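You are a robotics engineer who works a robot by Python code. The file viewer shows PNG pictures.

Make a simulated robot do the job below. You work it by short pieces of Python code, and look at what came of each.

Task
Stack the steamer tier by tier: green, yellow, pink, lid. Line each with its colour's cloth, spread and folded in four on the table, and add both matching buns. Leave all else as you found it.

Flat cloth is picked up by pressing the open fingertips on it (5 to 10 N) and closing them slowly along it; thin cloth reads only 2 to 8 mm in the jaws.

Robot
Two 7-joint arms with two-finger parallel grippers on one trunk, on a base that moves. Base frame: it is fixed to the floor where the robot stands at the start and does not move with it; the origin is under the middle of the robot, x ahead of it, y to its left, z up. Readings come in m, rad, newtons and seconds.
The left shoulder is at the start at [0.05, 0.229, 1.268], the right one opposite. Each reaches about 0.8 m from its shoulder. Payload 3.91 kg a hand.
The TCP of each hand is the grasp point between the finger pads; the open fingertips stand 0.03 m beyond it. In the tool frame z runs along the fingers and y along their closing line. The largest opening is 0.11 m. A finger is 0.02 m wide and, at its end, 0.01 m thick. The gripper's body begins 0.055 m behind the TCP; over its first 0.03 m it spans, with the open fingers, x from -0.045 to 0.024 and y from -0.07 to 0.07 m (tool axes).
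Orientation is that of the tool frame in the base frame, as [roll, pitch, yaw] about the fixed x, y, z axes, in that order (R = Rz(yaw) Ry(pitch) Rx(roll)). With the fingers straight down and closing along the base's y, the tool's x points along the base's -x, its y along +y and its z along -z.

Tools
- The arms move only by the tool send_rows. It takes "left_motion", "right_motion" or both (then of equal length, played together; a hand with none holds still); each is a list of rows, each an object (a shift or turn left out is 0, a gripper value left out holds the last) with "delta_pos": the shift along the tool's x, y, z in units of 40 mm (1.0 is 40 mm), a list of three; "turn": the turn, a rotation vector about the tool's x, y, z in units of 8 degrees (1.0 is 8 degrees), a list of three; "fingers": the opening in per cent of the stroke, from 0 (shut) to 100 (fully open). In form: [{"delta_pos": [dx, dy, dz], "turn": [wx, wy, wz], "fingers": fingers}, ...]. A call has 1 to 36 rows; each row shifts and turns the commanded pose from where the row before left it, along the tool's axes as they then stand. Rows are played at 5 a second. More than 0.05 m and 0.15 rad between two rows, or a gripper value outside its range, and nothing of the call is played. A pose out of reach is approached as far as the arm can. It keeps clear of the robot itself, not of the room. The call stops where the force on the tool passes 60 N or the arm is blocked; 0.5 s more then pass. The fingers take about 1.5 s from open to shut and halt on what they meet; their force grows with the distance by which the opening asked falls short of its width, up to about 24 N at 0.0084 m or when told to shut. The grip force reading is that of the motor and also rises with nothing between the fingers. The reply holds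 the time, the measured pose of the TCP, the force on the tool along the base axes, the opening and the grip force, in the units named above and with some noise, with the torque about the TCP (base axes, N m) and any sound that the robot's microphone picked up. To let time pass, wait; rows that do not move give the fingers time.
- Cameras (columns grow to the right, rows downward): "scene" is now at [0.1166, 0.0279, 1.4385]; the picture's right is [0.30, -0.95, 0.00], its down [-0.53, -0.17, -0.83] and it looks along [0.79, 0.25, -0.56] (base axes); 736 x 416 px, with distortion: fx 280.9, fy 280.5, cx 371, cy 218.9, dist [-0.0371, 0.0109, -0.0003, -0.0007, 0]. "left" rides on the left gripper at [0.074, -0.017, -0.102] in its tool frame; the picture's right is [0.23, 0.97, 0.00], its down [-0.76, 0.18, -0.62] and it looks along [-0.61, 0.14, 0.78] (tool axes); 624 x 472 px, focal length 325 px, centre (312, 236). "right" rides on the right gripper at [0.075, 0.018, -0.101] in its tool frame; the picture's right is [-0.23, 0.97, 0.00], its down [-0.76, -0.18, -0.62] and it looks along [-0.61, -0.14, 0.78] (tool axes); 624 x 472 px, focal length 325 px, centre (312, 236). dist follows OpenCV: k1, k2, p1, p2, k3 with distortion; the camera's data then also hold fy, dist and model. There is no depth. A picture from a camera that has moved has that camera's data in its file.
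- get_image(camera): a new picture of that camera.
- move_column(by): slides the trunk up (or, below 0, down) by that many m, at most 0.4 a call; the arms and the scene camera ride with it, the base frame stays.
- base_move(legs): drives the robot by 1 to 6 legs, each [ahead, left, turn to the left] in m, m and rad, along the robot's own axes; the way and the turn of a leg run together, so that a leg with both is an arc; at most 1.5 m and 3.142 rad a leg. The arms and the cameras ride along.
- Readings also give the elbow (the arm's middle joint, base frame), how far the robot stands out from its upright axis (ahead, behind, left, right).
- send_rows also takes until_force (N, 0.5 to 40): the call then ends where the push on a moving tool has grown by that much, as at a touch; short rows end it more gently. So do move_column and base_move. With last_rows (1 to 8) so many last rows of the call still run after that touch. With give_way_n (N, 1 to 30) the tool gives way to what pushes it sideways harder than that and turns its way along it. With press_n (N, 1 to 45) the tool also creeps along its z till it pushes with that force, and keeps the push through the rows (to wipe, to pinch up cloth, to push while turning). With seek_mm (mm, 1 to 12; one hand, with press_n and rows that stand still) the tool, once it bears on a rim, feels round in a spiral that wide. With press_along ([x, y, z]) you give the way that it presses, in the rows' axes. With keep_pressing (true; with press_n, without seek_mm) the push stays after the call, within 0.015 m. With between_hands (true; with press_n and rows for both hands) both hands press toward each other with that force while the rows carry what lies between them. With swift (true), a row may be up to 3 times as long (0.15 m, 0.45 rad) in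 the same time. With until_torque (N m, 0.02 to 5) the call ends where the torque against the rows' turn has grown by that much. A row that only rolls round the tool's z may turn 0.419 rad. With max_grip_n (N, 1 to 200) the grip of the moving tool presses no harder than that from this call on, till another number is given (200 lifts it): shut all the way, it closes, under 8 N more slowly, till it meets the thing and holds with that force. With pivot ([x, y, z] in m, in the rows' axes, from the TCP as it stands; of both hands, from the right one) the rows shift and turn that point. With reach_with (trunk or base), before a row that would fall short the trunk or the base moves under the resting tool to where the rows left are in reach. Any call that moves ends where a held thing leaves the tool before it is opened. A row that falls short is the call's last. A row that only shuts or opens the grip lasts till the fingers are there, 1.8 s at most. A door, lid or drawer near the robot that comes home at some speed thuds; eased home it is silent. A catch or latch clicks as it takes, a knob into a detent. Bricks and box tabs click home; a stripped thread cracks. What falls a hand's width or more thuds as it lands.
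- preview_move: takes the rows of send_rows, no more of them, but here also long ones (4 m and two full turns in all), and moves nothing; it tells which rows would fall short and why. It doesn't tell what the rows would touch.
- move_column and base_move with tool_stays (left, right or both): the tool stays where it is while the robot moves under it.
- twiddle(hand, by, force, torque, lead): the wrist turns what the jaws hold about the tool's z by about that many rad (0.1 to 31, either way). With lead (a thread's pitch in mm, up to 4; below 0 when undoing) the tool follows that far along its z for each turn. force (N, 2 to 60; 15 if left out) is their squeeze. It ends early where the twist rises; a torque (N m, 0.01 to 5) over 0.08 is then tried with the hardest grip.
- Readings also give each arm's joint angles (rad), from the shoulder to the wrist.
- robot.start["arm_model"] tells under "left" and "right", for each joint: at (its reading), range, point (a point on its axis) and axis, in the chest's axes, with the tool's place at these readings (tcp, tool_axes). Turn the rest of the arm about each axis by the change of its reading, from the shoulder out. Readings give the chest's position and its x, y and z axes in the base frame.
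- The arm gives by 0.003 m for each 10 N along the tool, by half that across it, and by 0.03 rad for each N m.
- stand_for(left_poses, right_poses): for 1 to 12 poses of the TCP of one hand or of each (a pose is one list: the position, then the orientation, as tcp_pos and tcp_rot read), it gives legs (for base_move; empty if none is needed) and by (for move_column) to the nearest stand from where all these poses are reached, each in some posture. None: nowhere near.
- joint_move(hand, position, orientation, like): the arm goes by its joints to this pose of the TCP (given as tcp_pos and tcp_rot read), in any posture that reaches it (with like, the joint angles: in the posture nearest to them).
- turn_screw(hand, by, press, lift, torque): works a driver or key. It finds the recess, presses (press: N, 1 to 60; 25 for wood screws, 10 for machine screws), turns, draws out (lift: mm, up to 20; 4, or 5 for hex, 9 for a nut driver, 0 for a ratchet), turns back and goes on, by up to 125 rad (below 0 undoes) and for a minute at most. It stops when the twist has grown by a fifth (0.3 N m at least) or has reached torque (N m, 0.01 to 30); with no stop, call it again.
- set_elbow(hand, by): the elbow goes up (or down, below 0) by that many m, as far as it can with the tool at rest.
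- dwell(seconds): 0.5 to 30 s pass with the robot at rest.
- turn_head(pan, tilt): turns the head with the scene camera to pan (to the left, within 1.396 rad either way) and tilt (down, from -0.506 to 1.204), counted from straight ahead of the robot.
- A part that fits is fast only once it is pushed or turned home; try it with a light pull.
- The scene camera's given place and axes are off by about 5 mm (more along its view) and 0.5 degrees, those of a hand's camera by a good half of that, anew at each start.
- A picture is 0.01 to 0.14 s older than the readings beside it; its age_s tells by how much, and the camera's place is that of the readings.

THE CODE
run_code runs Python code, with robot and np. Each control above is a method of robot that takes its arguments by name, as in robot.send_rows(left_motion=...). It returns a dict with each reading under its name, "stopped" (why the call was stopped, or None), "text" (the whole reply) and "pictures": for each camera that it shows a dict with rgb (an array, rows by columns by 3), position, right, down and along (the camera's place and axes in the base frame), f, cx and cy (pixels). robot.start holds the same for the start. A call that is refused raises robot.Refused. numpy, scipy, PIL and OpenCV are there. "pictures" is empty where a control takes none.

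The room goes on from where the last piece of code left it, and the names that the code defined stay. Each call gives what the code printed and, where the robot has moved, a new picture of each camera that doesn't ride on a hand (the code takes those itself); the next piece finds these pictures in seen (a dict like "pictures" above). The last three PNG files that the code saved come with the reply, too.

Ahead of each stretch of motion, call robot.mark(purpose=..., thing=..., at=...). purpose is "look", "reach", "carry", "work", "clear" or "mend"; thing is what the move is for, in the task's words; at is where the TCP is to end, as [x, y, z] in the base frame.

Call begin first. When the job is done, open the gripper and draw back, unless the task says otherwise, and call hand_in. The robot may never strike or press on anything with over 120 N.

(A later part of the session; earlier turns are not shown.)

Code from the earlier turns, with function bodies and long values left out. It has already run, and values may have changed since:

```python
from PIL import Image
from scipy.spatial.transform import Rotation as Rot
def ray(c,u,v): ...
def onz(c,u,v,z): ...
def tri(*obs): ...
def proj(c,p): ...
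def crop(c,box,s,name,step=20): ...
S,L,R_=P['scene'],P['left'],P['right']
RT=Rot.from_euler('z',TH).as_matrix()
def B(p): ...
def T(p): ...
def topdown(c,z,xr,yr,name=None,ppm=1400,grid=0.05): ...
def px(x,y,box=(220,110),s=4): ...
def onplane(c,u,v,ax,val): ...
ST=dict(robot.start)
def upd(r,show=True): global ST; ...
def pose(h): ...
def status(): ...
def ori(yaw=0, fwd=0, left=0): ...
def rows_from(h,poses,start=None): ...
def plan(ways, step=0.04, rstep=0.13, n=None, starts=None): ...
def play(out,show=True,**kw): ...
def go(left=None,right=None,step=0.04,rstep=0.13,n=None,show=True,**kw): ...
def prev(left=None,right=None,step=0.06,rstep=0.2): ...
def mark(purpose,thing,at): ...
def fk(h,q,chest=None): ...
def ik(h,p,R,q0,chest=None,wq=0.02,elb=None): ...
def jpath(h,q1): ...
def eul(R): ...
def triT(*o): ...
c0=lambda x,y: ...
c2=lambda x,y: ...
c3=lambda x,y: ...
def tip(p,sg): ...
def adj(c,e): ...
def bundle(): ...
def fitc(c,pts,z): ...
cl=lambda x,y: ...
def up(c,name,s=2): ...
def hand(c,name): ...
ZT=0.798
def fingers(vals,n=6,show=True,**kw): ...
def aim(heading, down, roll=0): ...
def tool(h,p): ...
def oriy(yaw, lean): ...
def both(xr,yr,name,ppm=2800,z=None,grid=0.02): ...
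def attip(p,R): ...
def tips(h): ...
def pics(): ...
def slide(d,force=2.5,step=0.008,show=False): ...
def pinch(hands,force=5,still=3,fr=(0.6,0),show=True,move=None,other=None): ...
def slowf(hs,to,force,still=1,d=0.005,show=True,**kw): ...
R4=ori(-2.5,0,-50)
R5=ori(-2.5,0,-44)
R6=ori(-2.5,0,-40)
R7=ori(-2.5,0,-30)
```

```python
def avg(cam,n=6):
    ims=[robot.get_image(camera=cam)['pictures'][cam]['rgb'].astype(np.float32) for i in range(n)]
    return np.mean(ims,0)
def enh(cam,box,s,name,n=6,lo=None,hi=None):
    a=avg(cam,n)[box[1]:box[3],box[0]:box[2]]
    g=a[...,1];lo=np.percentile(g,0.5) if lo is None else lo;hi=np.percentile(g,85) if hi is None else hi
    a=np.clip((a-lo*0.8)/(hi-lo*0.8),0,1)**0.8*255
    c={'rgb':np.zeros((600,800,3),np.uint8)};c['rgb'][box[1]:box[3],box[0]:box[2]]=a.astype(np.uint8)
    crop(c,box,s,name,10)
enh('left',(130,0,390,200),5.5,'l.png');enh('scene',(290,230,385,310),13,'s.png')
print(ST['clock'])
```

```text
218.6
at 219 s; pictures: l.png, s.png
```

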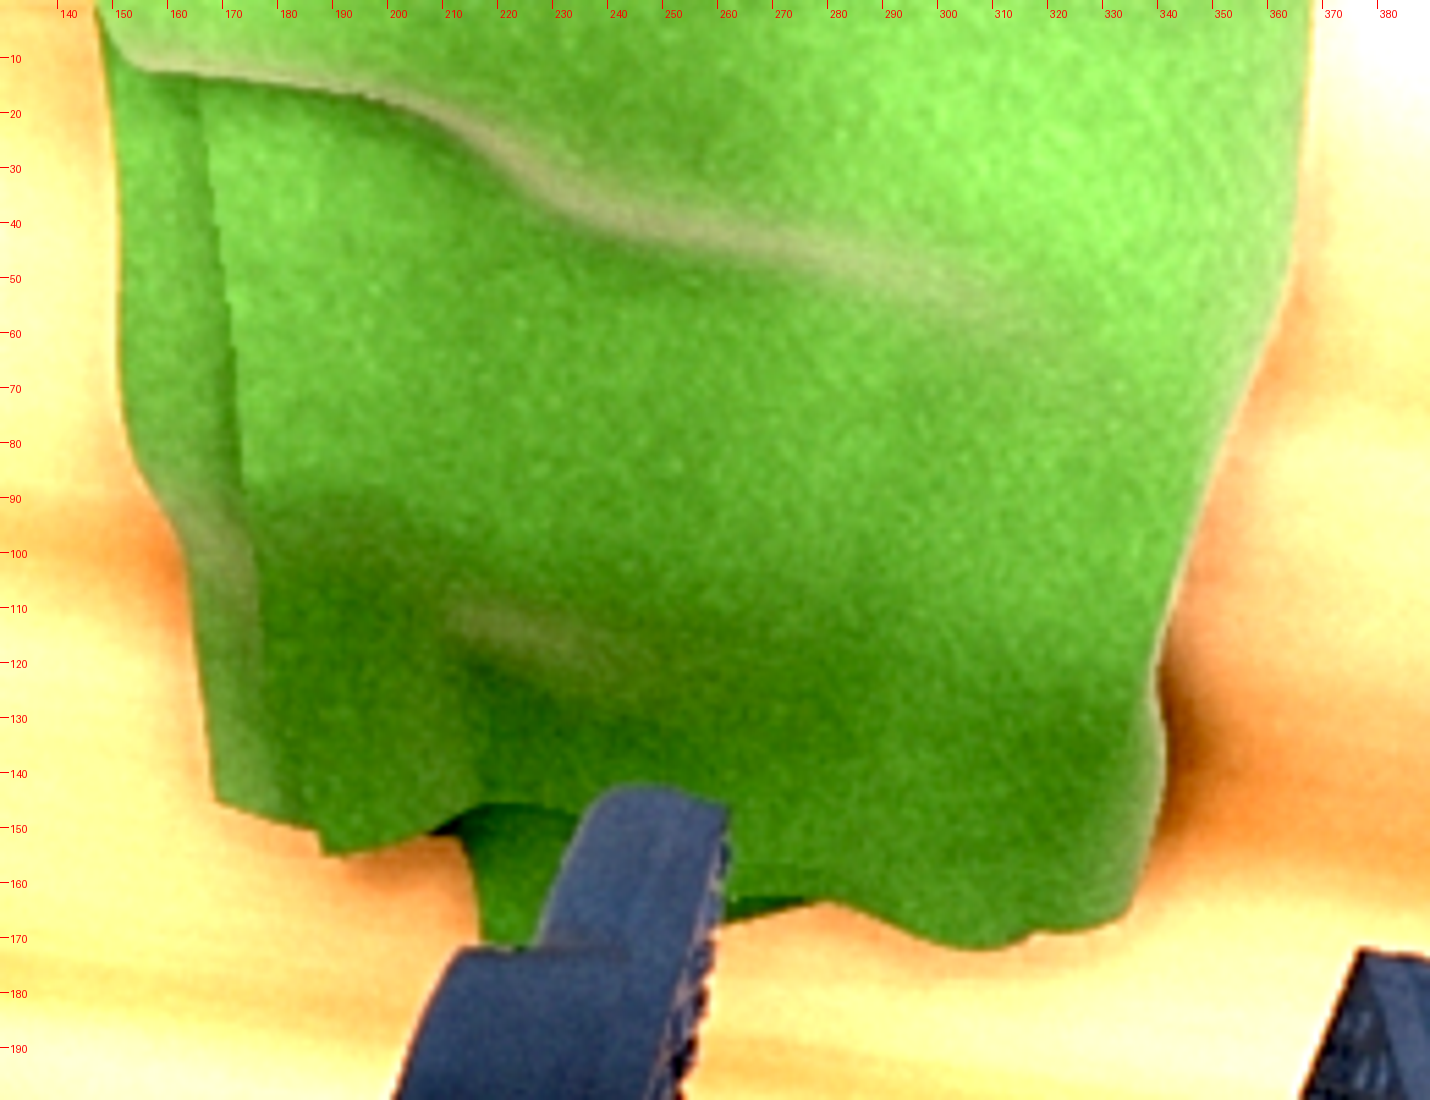

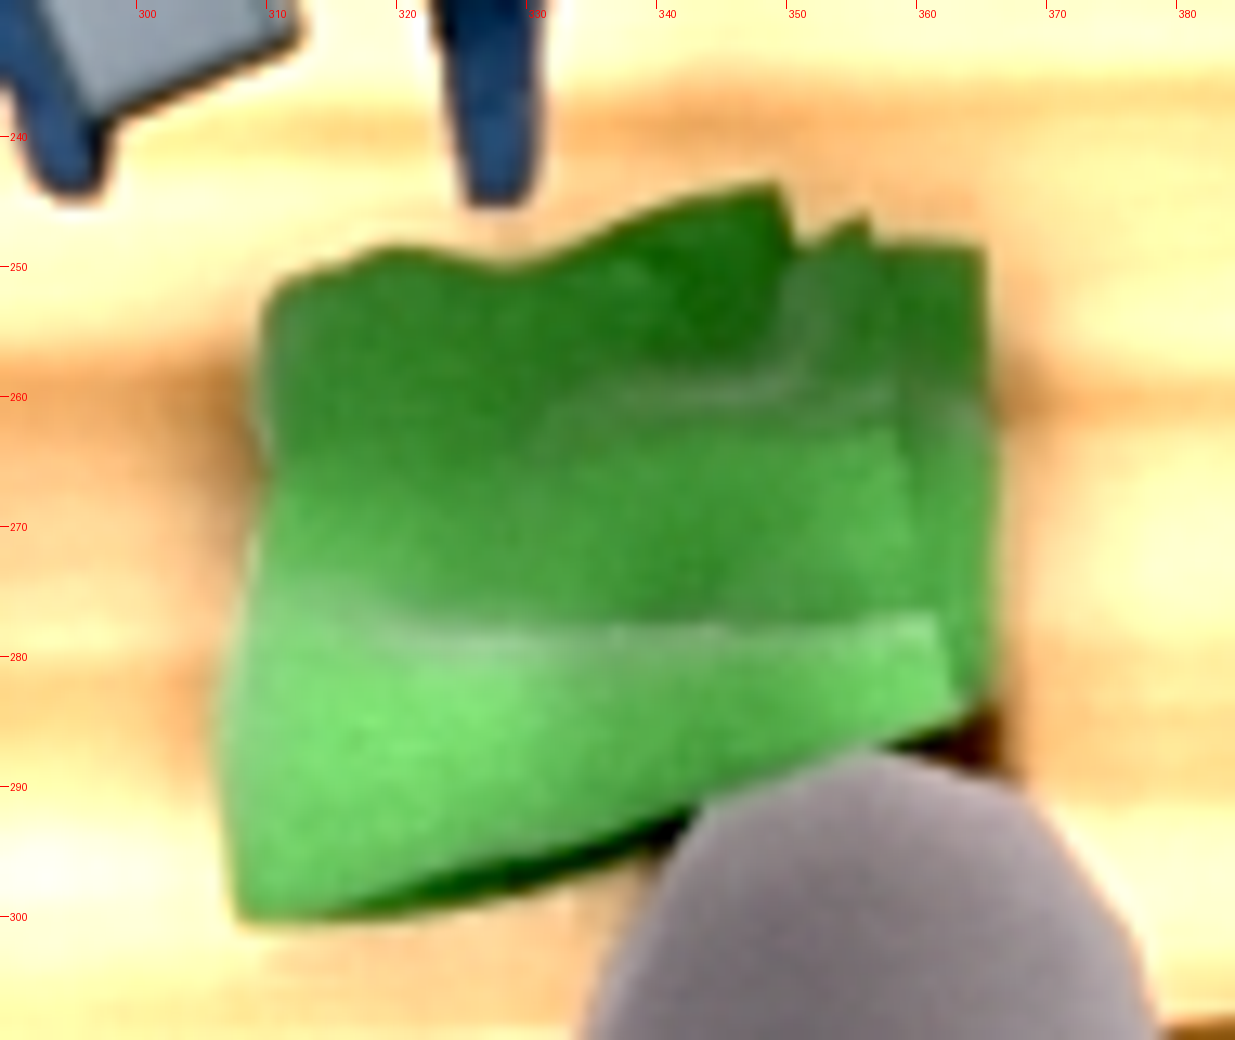

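```python
for nm,s,l in [('tube top end',(361,277),(154,11)),('A-right corner',(365,248.5),(168.5,144.5)),('B-right corner',(356,246),(188,154.5)),('crease far',(310.5,252),(334,166))]:
    print(nm,triT((S,*s),(L,*l)))
print(T(onz(S,349,243.5,ZT+0.002)), T(onz(S,308,300,ZT+0.008)))
```

```text
tube top end (array([0.6441, 0.2009, 0.8378]), [0.0001, 0.0001])
A-right corner (array([0.7298, 0.1906, 0.8094]), [0.0006, 0.0006])
B-right corner (array([0.7254, 0.2099, 0.8274]), [0.0002, 0.0002])
crease far (array([0.7201, 0.3101, 0.8193]), [0.001, 0.001])
[0.7526 0.2266 0.8   ] [0.6156 0.3073 0.806 ]
at 219 s; pictures: none, as the robot has not moved
```

```python
mark('work','green cloth',[0.70,0.34,0.84])
R8=ori(0,0,0)
go(left=[([0.70,0.30,0.885],R8,0.05),([0.70,0.302,0.85],R8,0.05),([0.70,0.304,0.839],R8,0.05)],step=0.025,show=False)
pics(); hand(L,'l0.png')
go(left=[([0.70,0.334,0.839],R8,0.05)],step=0.008)
pics(); hand(L,'l.png'); crop(S,(260,190,440,310),7,'s.png')
```

```text
["left joints allow a turn about the tool's z of: [4.189, -1.745]"]
["left joints allow a turn about the tool's z of: [4.189, -1.745]"]
t 221.6 stopped None base [0.2725 0.2   ] -0.001 chest z 1.1806
  left [0.7001 0.3336 0.8389] z [ 0. -0. -1.] y [ 0.  1. -0.] open 0.0498 gf 0.0 F [-0.2 -0.6 -0.4] elb [0.586 0.588 1.142] q [ 1.45  0.6  -1.91  1.77  1.38 -1.19  1.22]
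  right [ 0.6896 -0.0398  0.9698] z [ 0.  0. -1.] y [0. 1. 0.] open 0.0598 gf 0.1 F [ 0.1 -0.3 -0.5] elb [ 0.512 -0.27   1.239] q [ 1.92  0.94 -2.07  1.98  1.68 -1.3   0.98]
at 222 s; pictures: scene, l0.png, l.png, s.png
```

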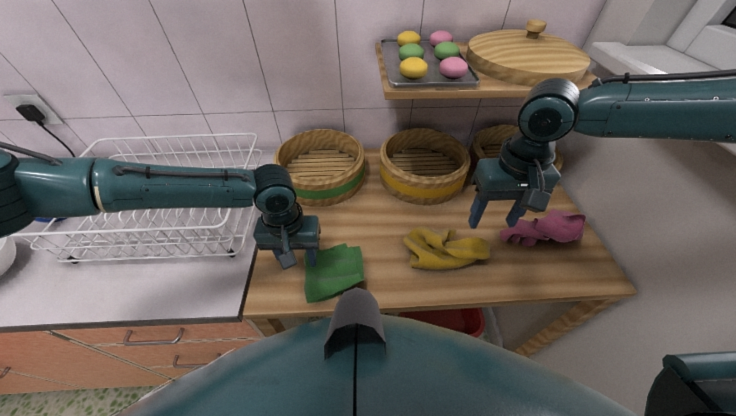

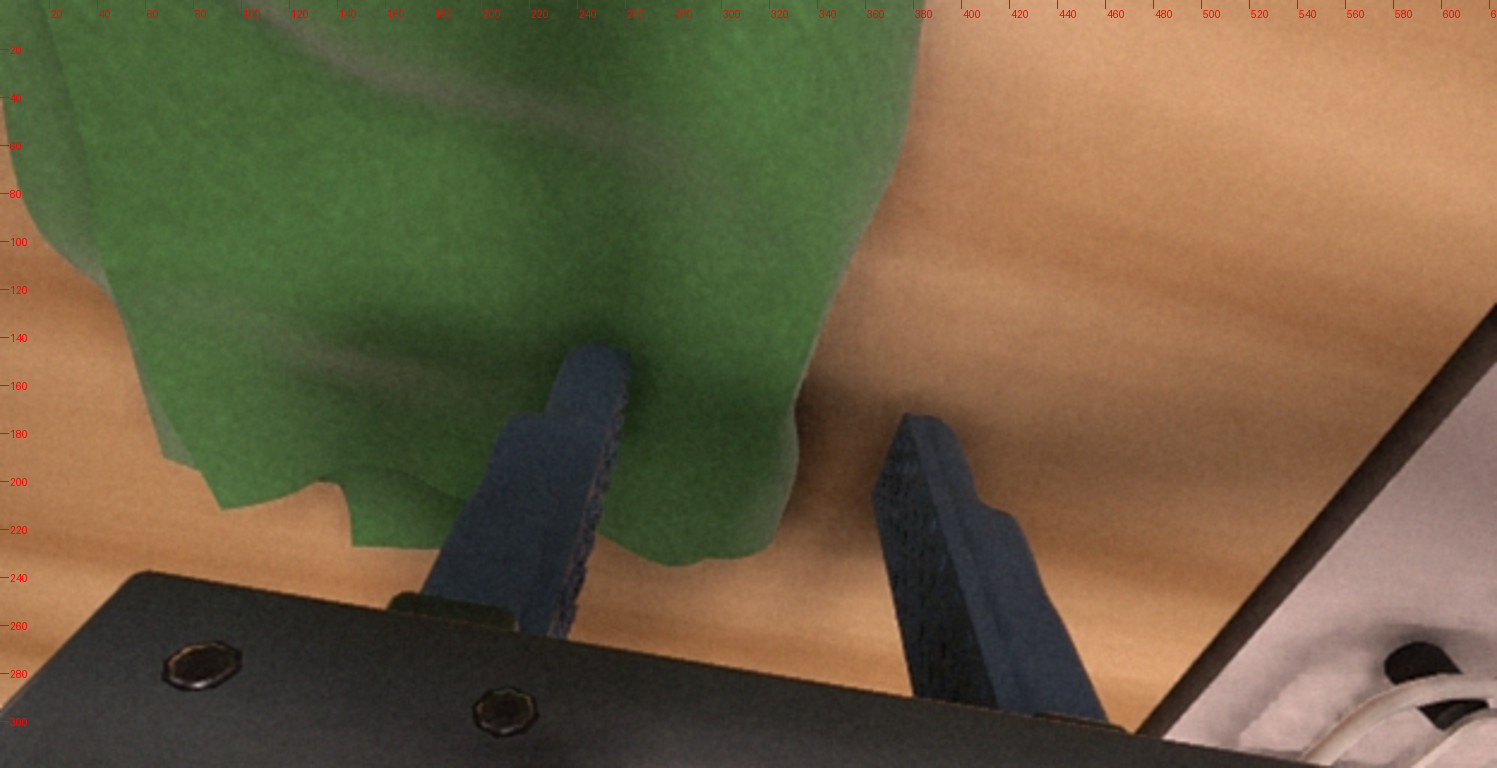

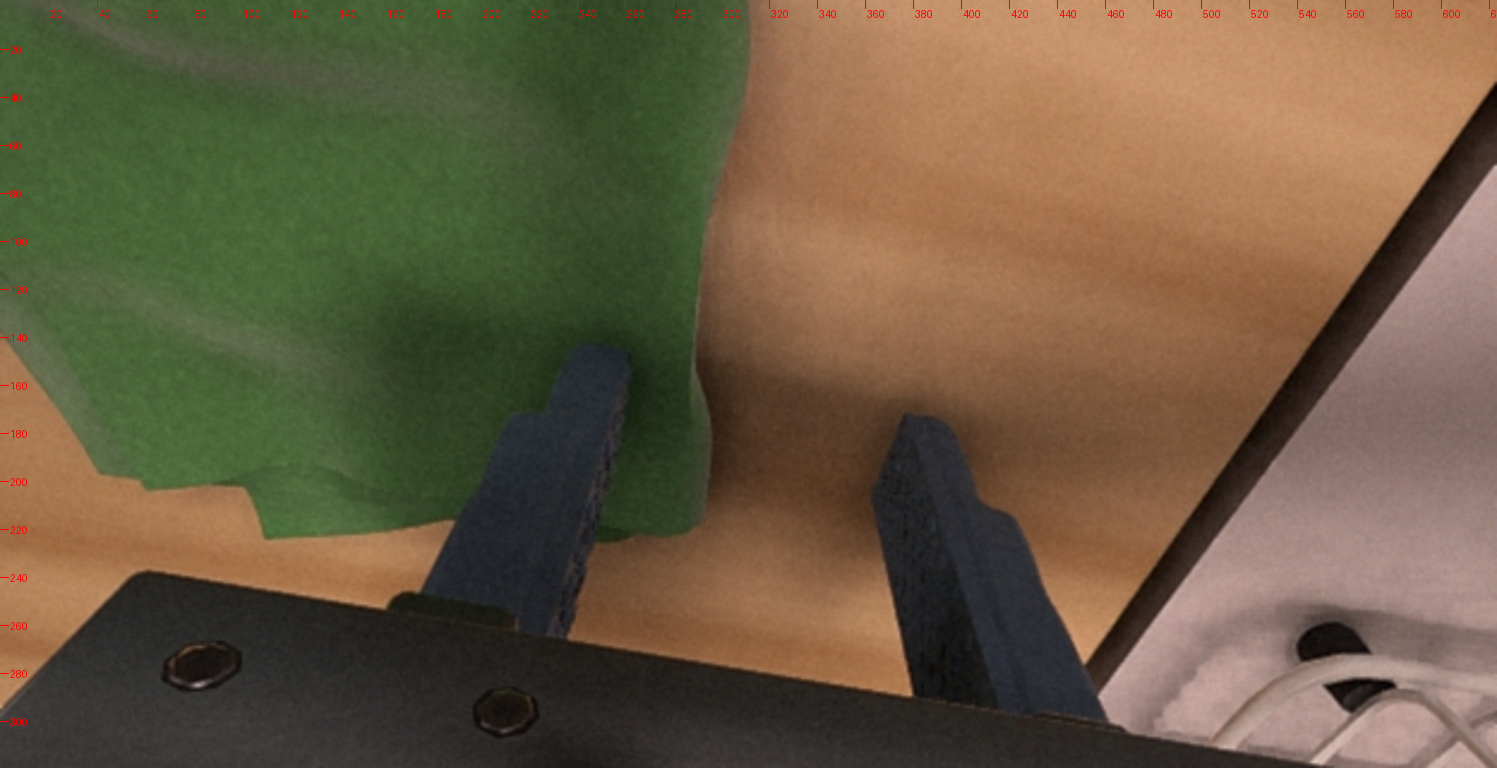

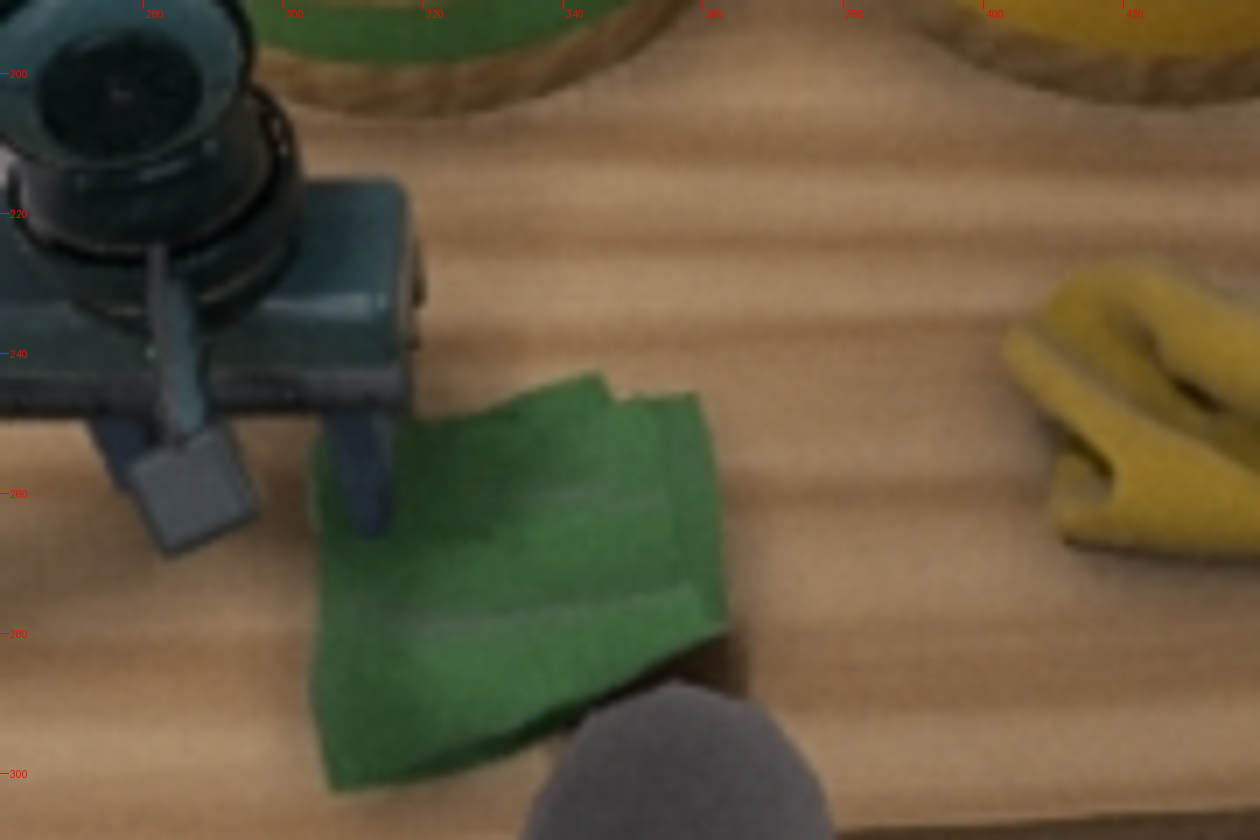

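```python
print(triT((S,359,245.5),(L,41,197)), triT((S,345.3,242.8),(L,110,224)))
print(T(onz(L,110,224,ZT+0.002)), T(onz(L,61,203,0.822)))
topdown(L,ZT+0.004,(0.62,0.80),(0.16,0.36),'t2.png',5000,0.01)
topdown(S,ZT+0.006,(0.59,0.80),(0.16,0.36),'t.png',5000,0.01)
```

```text
(array([0.7423, 0.2033, 0.8046]), [0.0002, 0.0002]) (array([0.7517, 0.2346, 0.8048]), [0.0002, 0.0002])
[0.7563 0.2317 0.8   ] [0.7291 0.2252 0.822 ]
at 222 s; pictures: t2.png, t.png
```

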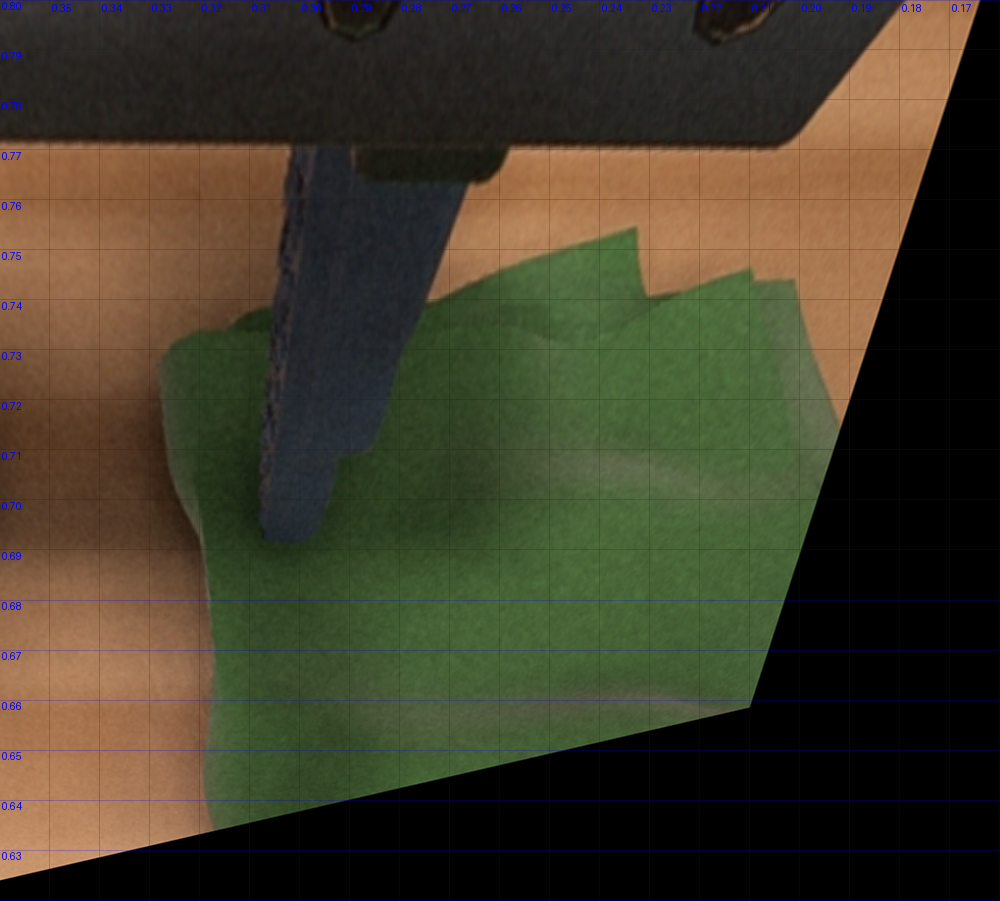

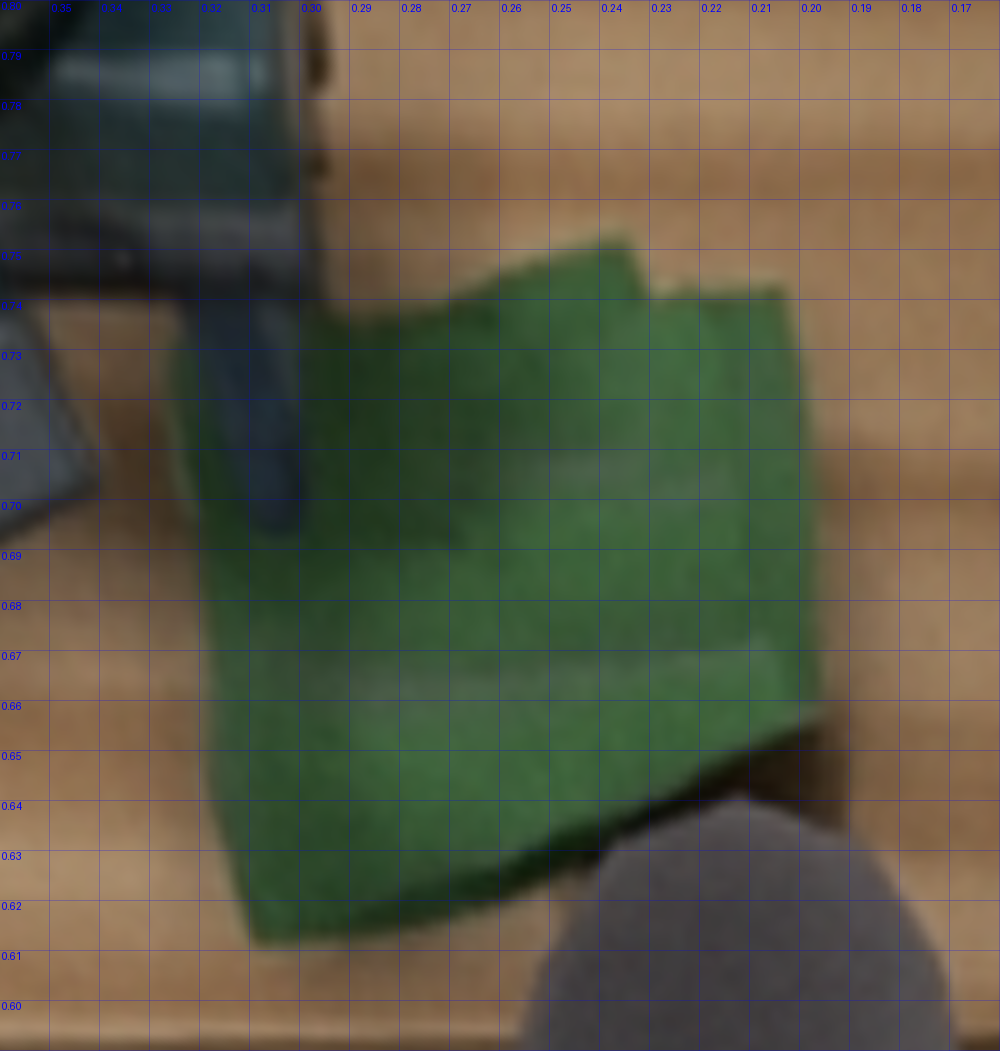

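```python
mark('work','green cloth',[0.738,0.233,0.83])
R9=ori(-20,0,0)
go(left=[([0.703,0.33,0.872],R8,0.05),([0.73,0.255,0.88],R9,0.04),([0.739,0.233,0.855],R9,0.04),([0.739,0.233,0.832],R9,0.04)],step=0.03,show=False)
pics(); hand(L,'l0.png')
slowf(['left'],0.014,5,still=1,d=0.005)
pics(); hand(L,'l.png'); crop(S,(260,190,440,310),7,'s.png')
```

```text
["left joints allow a turn about the tool's z of: [3.84, -2.094]"]
t 225.9 stopped None base [0.2725 0.2001] -0.001 chest z 1.1807
  left [0.7391 0.2325 0.8306] z [-0.01  0.   -1.  ] y [0.34 0.94 0.  ] open 0.0139 gf 1.8 F [-0.8 -0.3  4. ] elb [0.621 0.488 1.123] q [ 1.4   0.25 -1.85  1.42  1.46 -1.23  0.85]
  right [ 0.6893 -0.0397  0.97  ] z [ 0.  0. -1.] y [0. 1. 0.] open 0.0598 gf 0.0 F [ 0.   0.  -0.2] elb [ 0.512 -0.269  1.239] q [ 1.92  0.94 -2.07  1.98  1.68 -1.3   0.98]
[]
at 226 s; pictures: scene, l0.png, l.png, s.png
```

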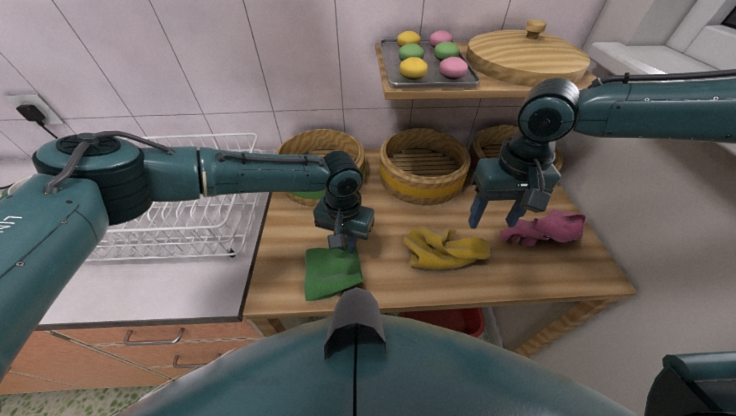

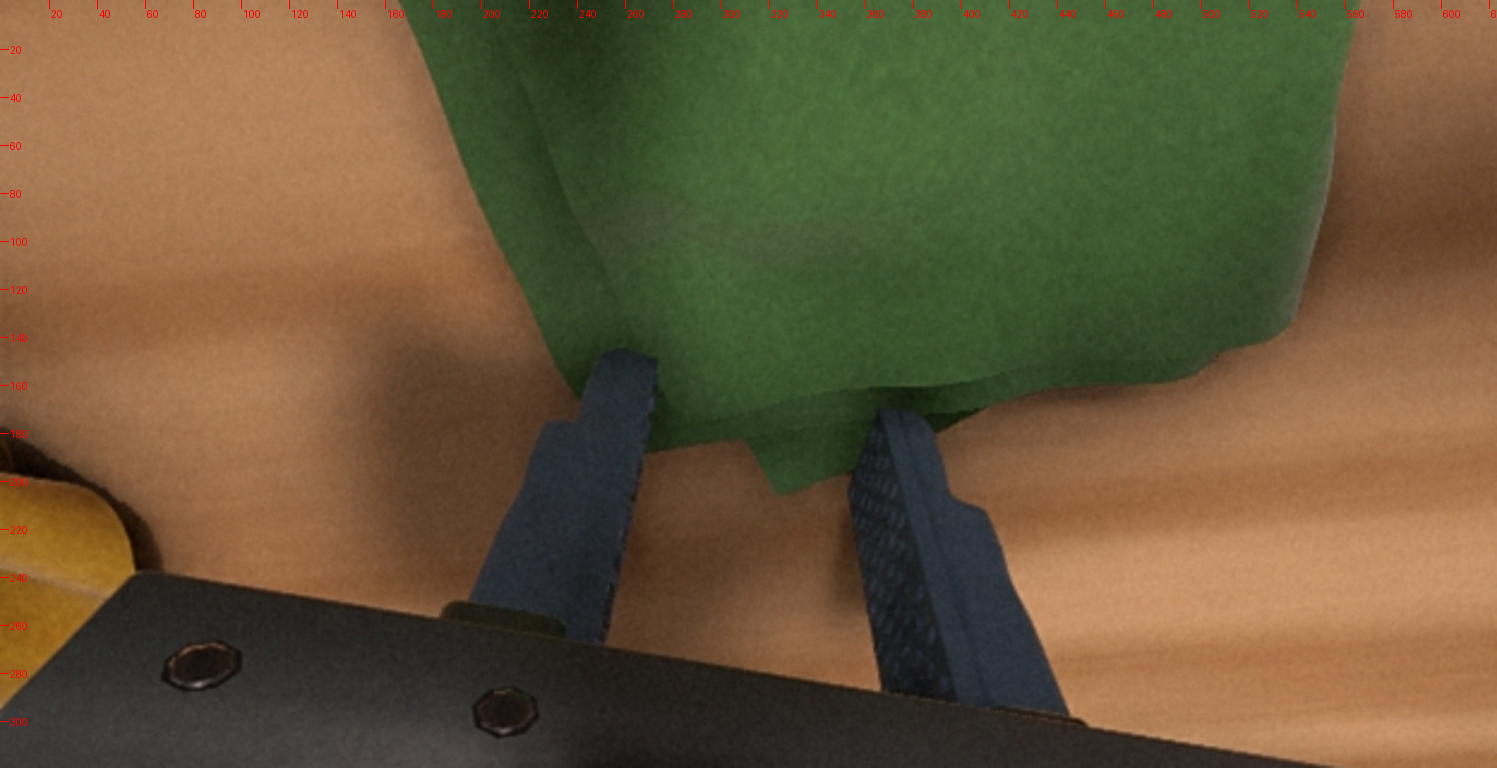

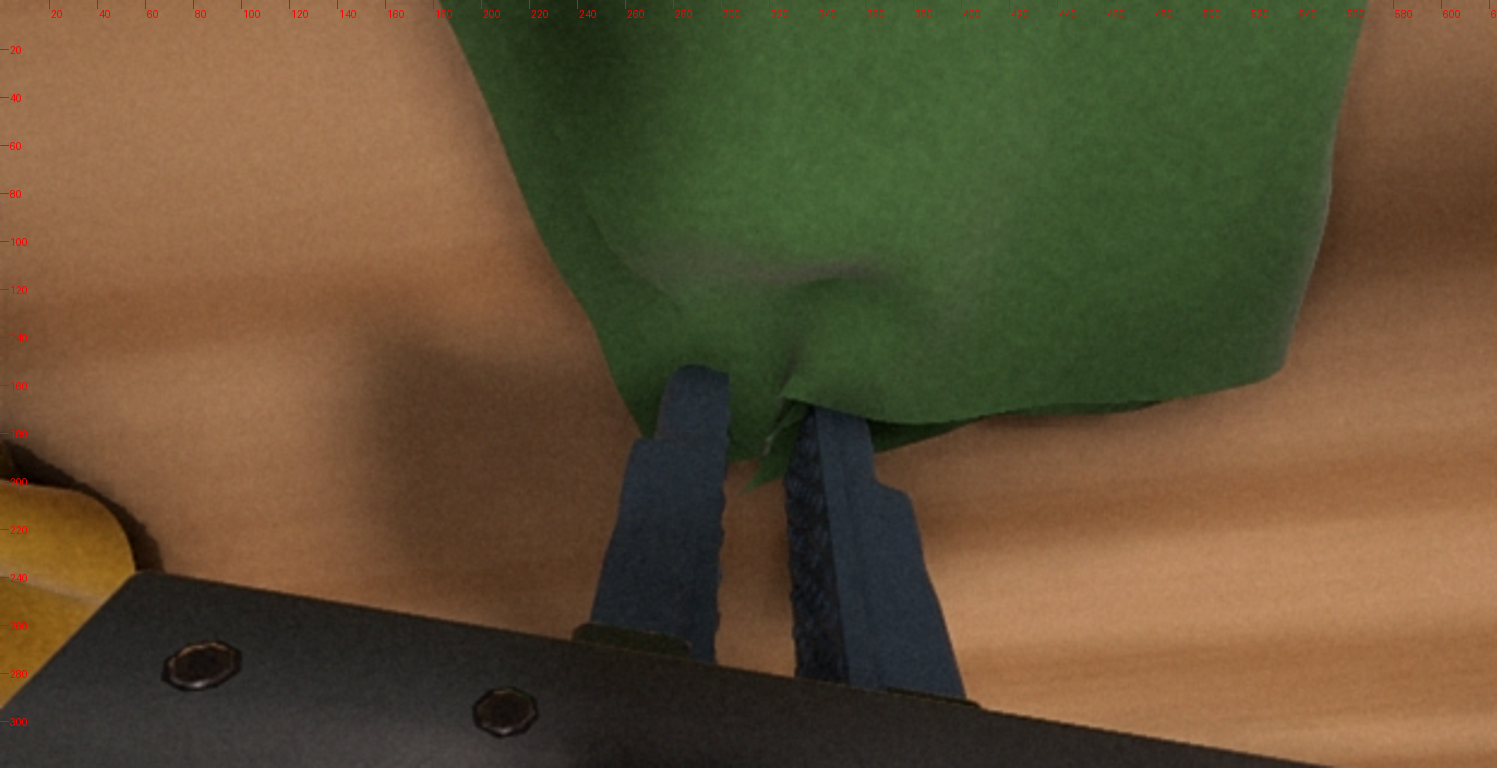

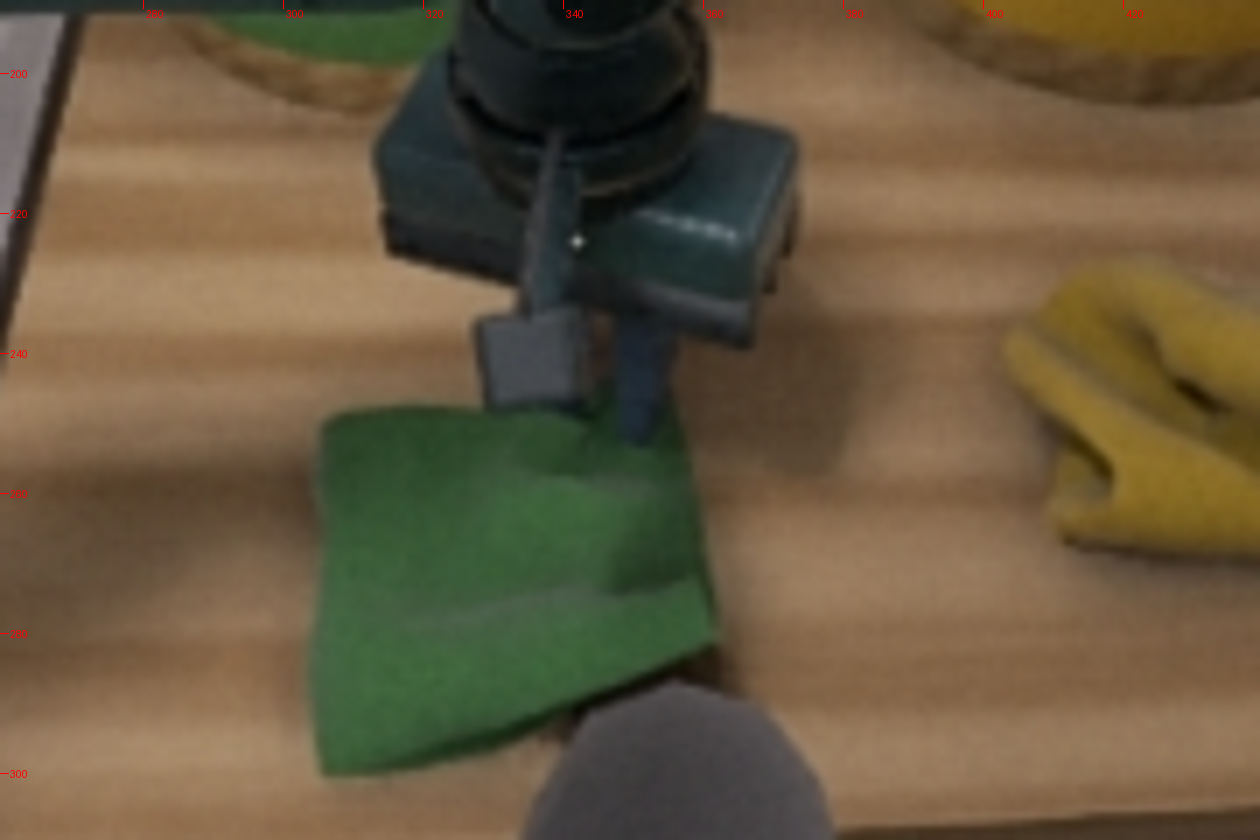

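```python
mark('clear','green cloth',[0.70,0.28,0.92])
go(left=[([0.745,0.233,0.845],R9,0.014),([0.745,0.24,0.885],R9,0.03),([0.705,0.275,0.925],ori(0),0.08)],step=0.03)
pics(); hand(L,'l.png'); crop(S,(260,190,440,310),7,'s.png')
print(ST['stands out'],ST['trunk travel left (down, up)'],T(ST['chest position']))
```

```text
["left joints allow a turn about the tool's z of: [4.189, -1.745]"]
t 227.6 stopped None base [0.2725 0.2   ] -0.001 chest z 1.1806
  left [0.7042 0.2758 0.9232] z [ 0.   -0.01 -1.  ] y [-0.    1.   -0.01] open 0.0805 gf 0.0 F [-0.4 -0.6 -0.3] elb [0.606 0.554 1.175] q [ 1.57  0.48 -1.78  1.77  1.52 -1.36  1.3 ]
  right [ 0.6896 -0.0399  0.9699] z [ 0.  0. -1.] y [0. 1. 0.] open 0.0598 gf 0.0 F [-0.1 -0.4 -0.3] elb [ 0.512 -0.27   1.239] q [ 1.92  0.94 -2.07  1.98  1.68 -1.3   0.98]
[0.48, 0.3, 0.41, 0.54] [-0.401, 0.102] [0.2724 0.1992 1.1806]
at 228 s; pictures: scene, l.png, s.png
```

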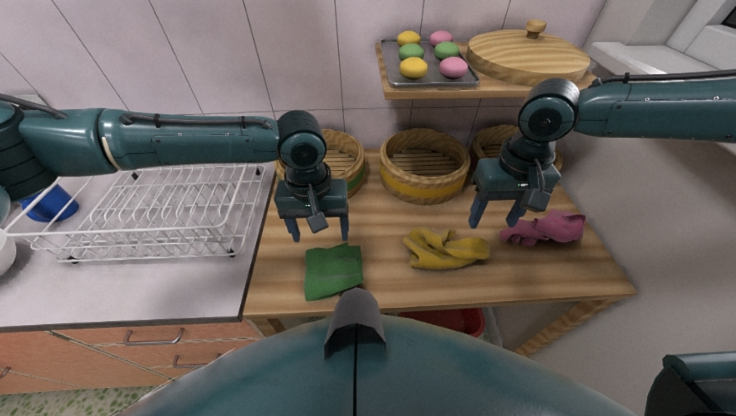

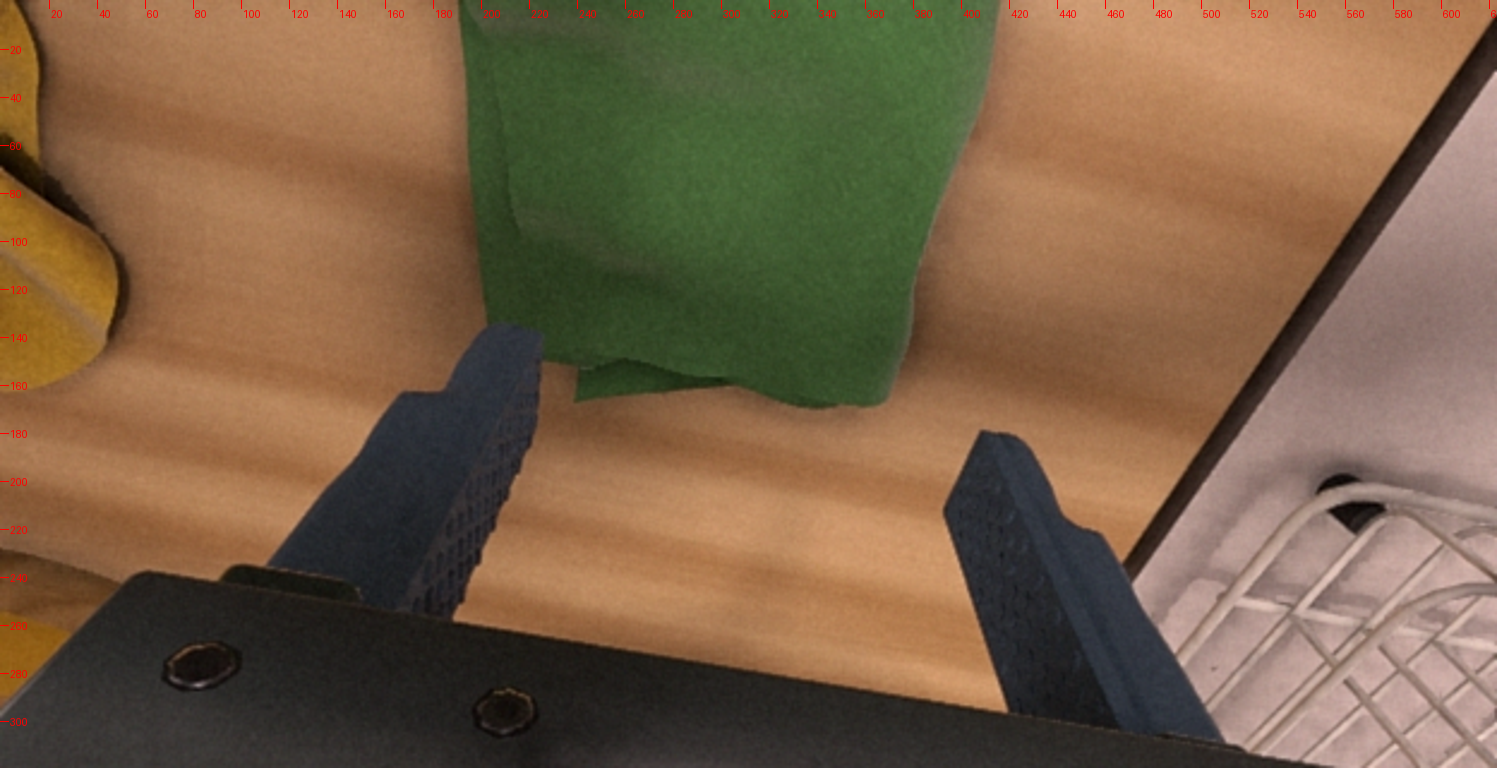

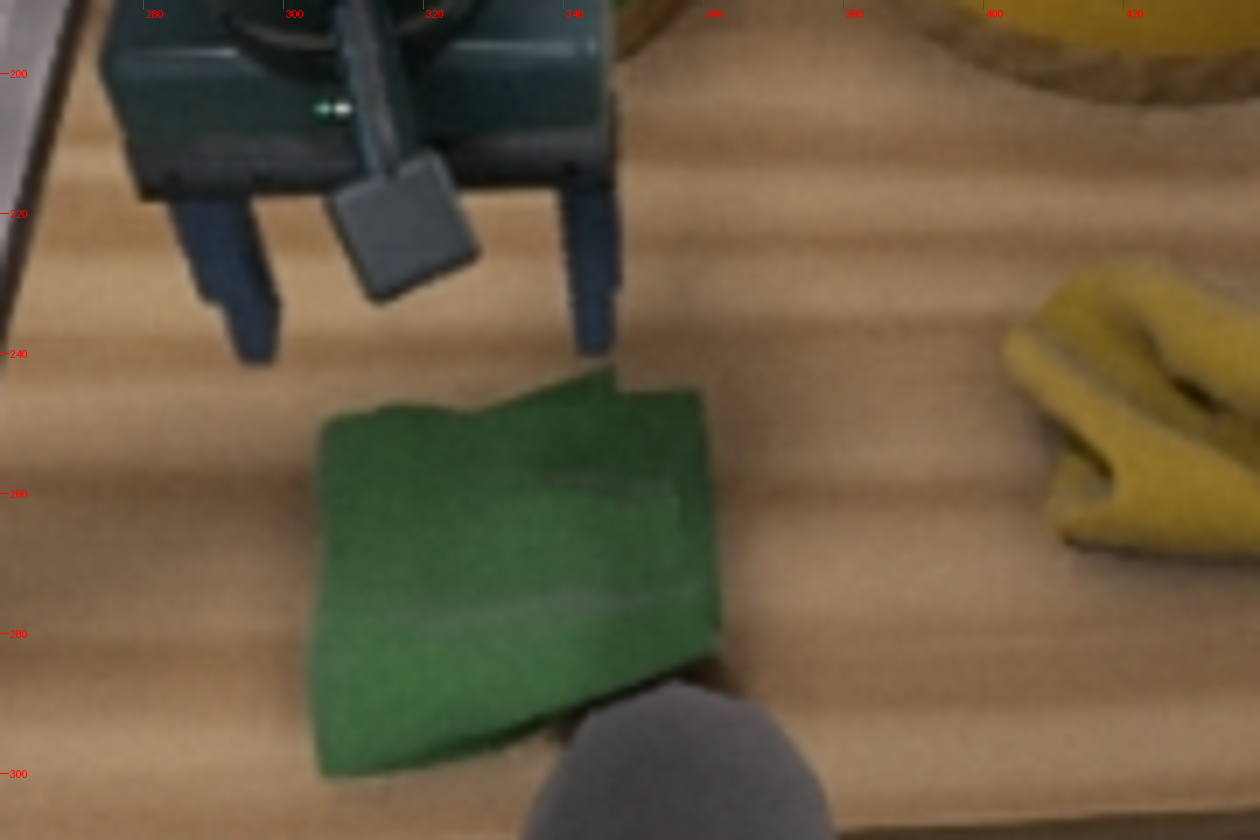

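```python
q0=np.array(ST['left_joint angles'])
print('shoulder',fk('left',q0)[2][:2])
for X in (0.85,0.88,0.9,0.93,0.96,0.99):
    print(X,[ (lean,ik('left',np.array([X,0.30,0.845]),ori(0,lean),q0)[1:3]) for lean in (0,15,30,45)])
def pl(p,R): return [float(x) for x in B(p)]+[float(x) for x in Rot.from_matrix(RT@R).as_euler('xyz')]
print(robot.stand_for(left_poses=[pl([0.989,0.30,0.845],ori(0))])['text'])
Image.fromarray(robot.start['pictures']['scene']['rgb']).resize((1472,832),Image.BICUBIC).save('s0.png')
Image.fromarray(S['rgb']).resize((1472,832),Image.BICUBIC).save('s1.png')
o=Image.new('RGB',(1248,472));o.paste(Image.fromarray(L['rgb']),(0,0));o.paste(Image.fromarray(R_['rgb']),(624,0));o.save('h.png')
```

```text
shoulder [[0.322  0.364  1.1806]
 [0.3218 0.4284 1.1806]]
0.85 [(0, (0.0, 0.0)), (15, (0.0, 0.0)), (30, (0.0, 0.0)), (45, (0.0, 0.0))]
0.88 [(0, (0.0001, 0.0)), (15, (0.0, 0.0)), (30, (0.0, 0.0)), (45, (0.0, 0.0))]
0.9 [(0, (0.0004, 0.002)), (15, (0.0, 0.0)), (30, (0.0, 0.0)), (45, (0.0, 0.0))]
0.93 [(0, (0.0148, 0.067)), (15, (0.0001, 0.0)), (30, (0.0, 0.0)), (45, (0.0, 0.0))]
0.96 [(0, (0.0309, 0.137)), (15, (0.0062, 0.025)), (30, (0.0001, 0.0)), (45, (0.0, 0.0))]
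0.99 [(0, (0.0476, 0.205)), (15, (0.0238, 0.093)), (30, (0.0007, 0.002)), (45, (0.0001, 0.0))]
legs: [[0.075, 0.0, 0.0], [0.0, 0.0, -0.524]]
by: -0.1
at 228 s; pictures: scene, s0.png, s1.png, h.png
```

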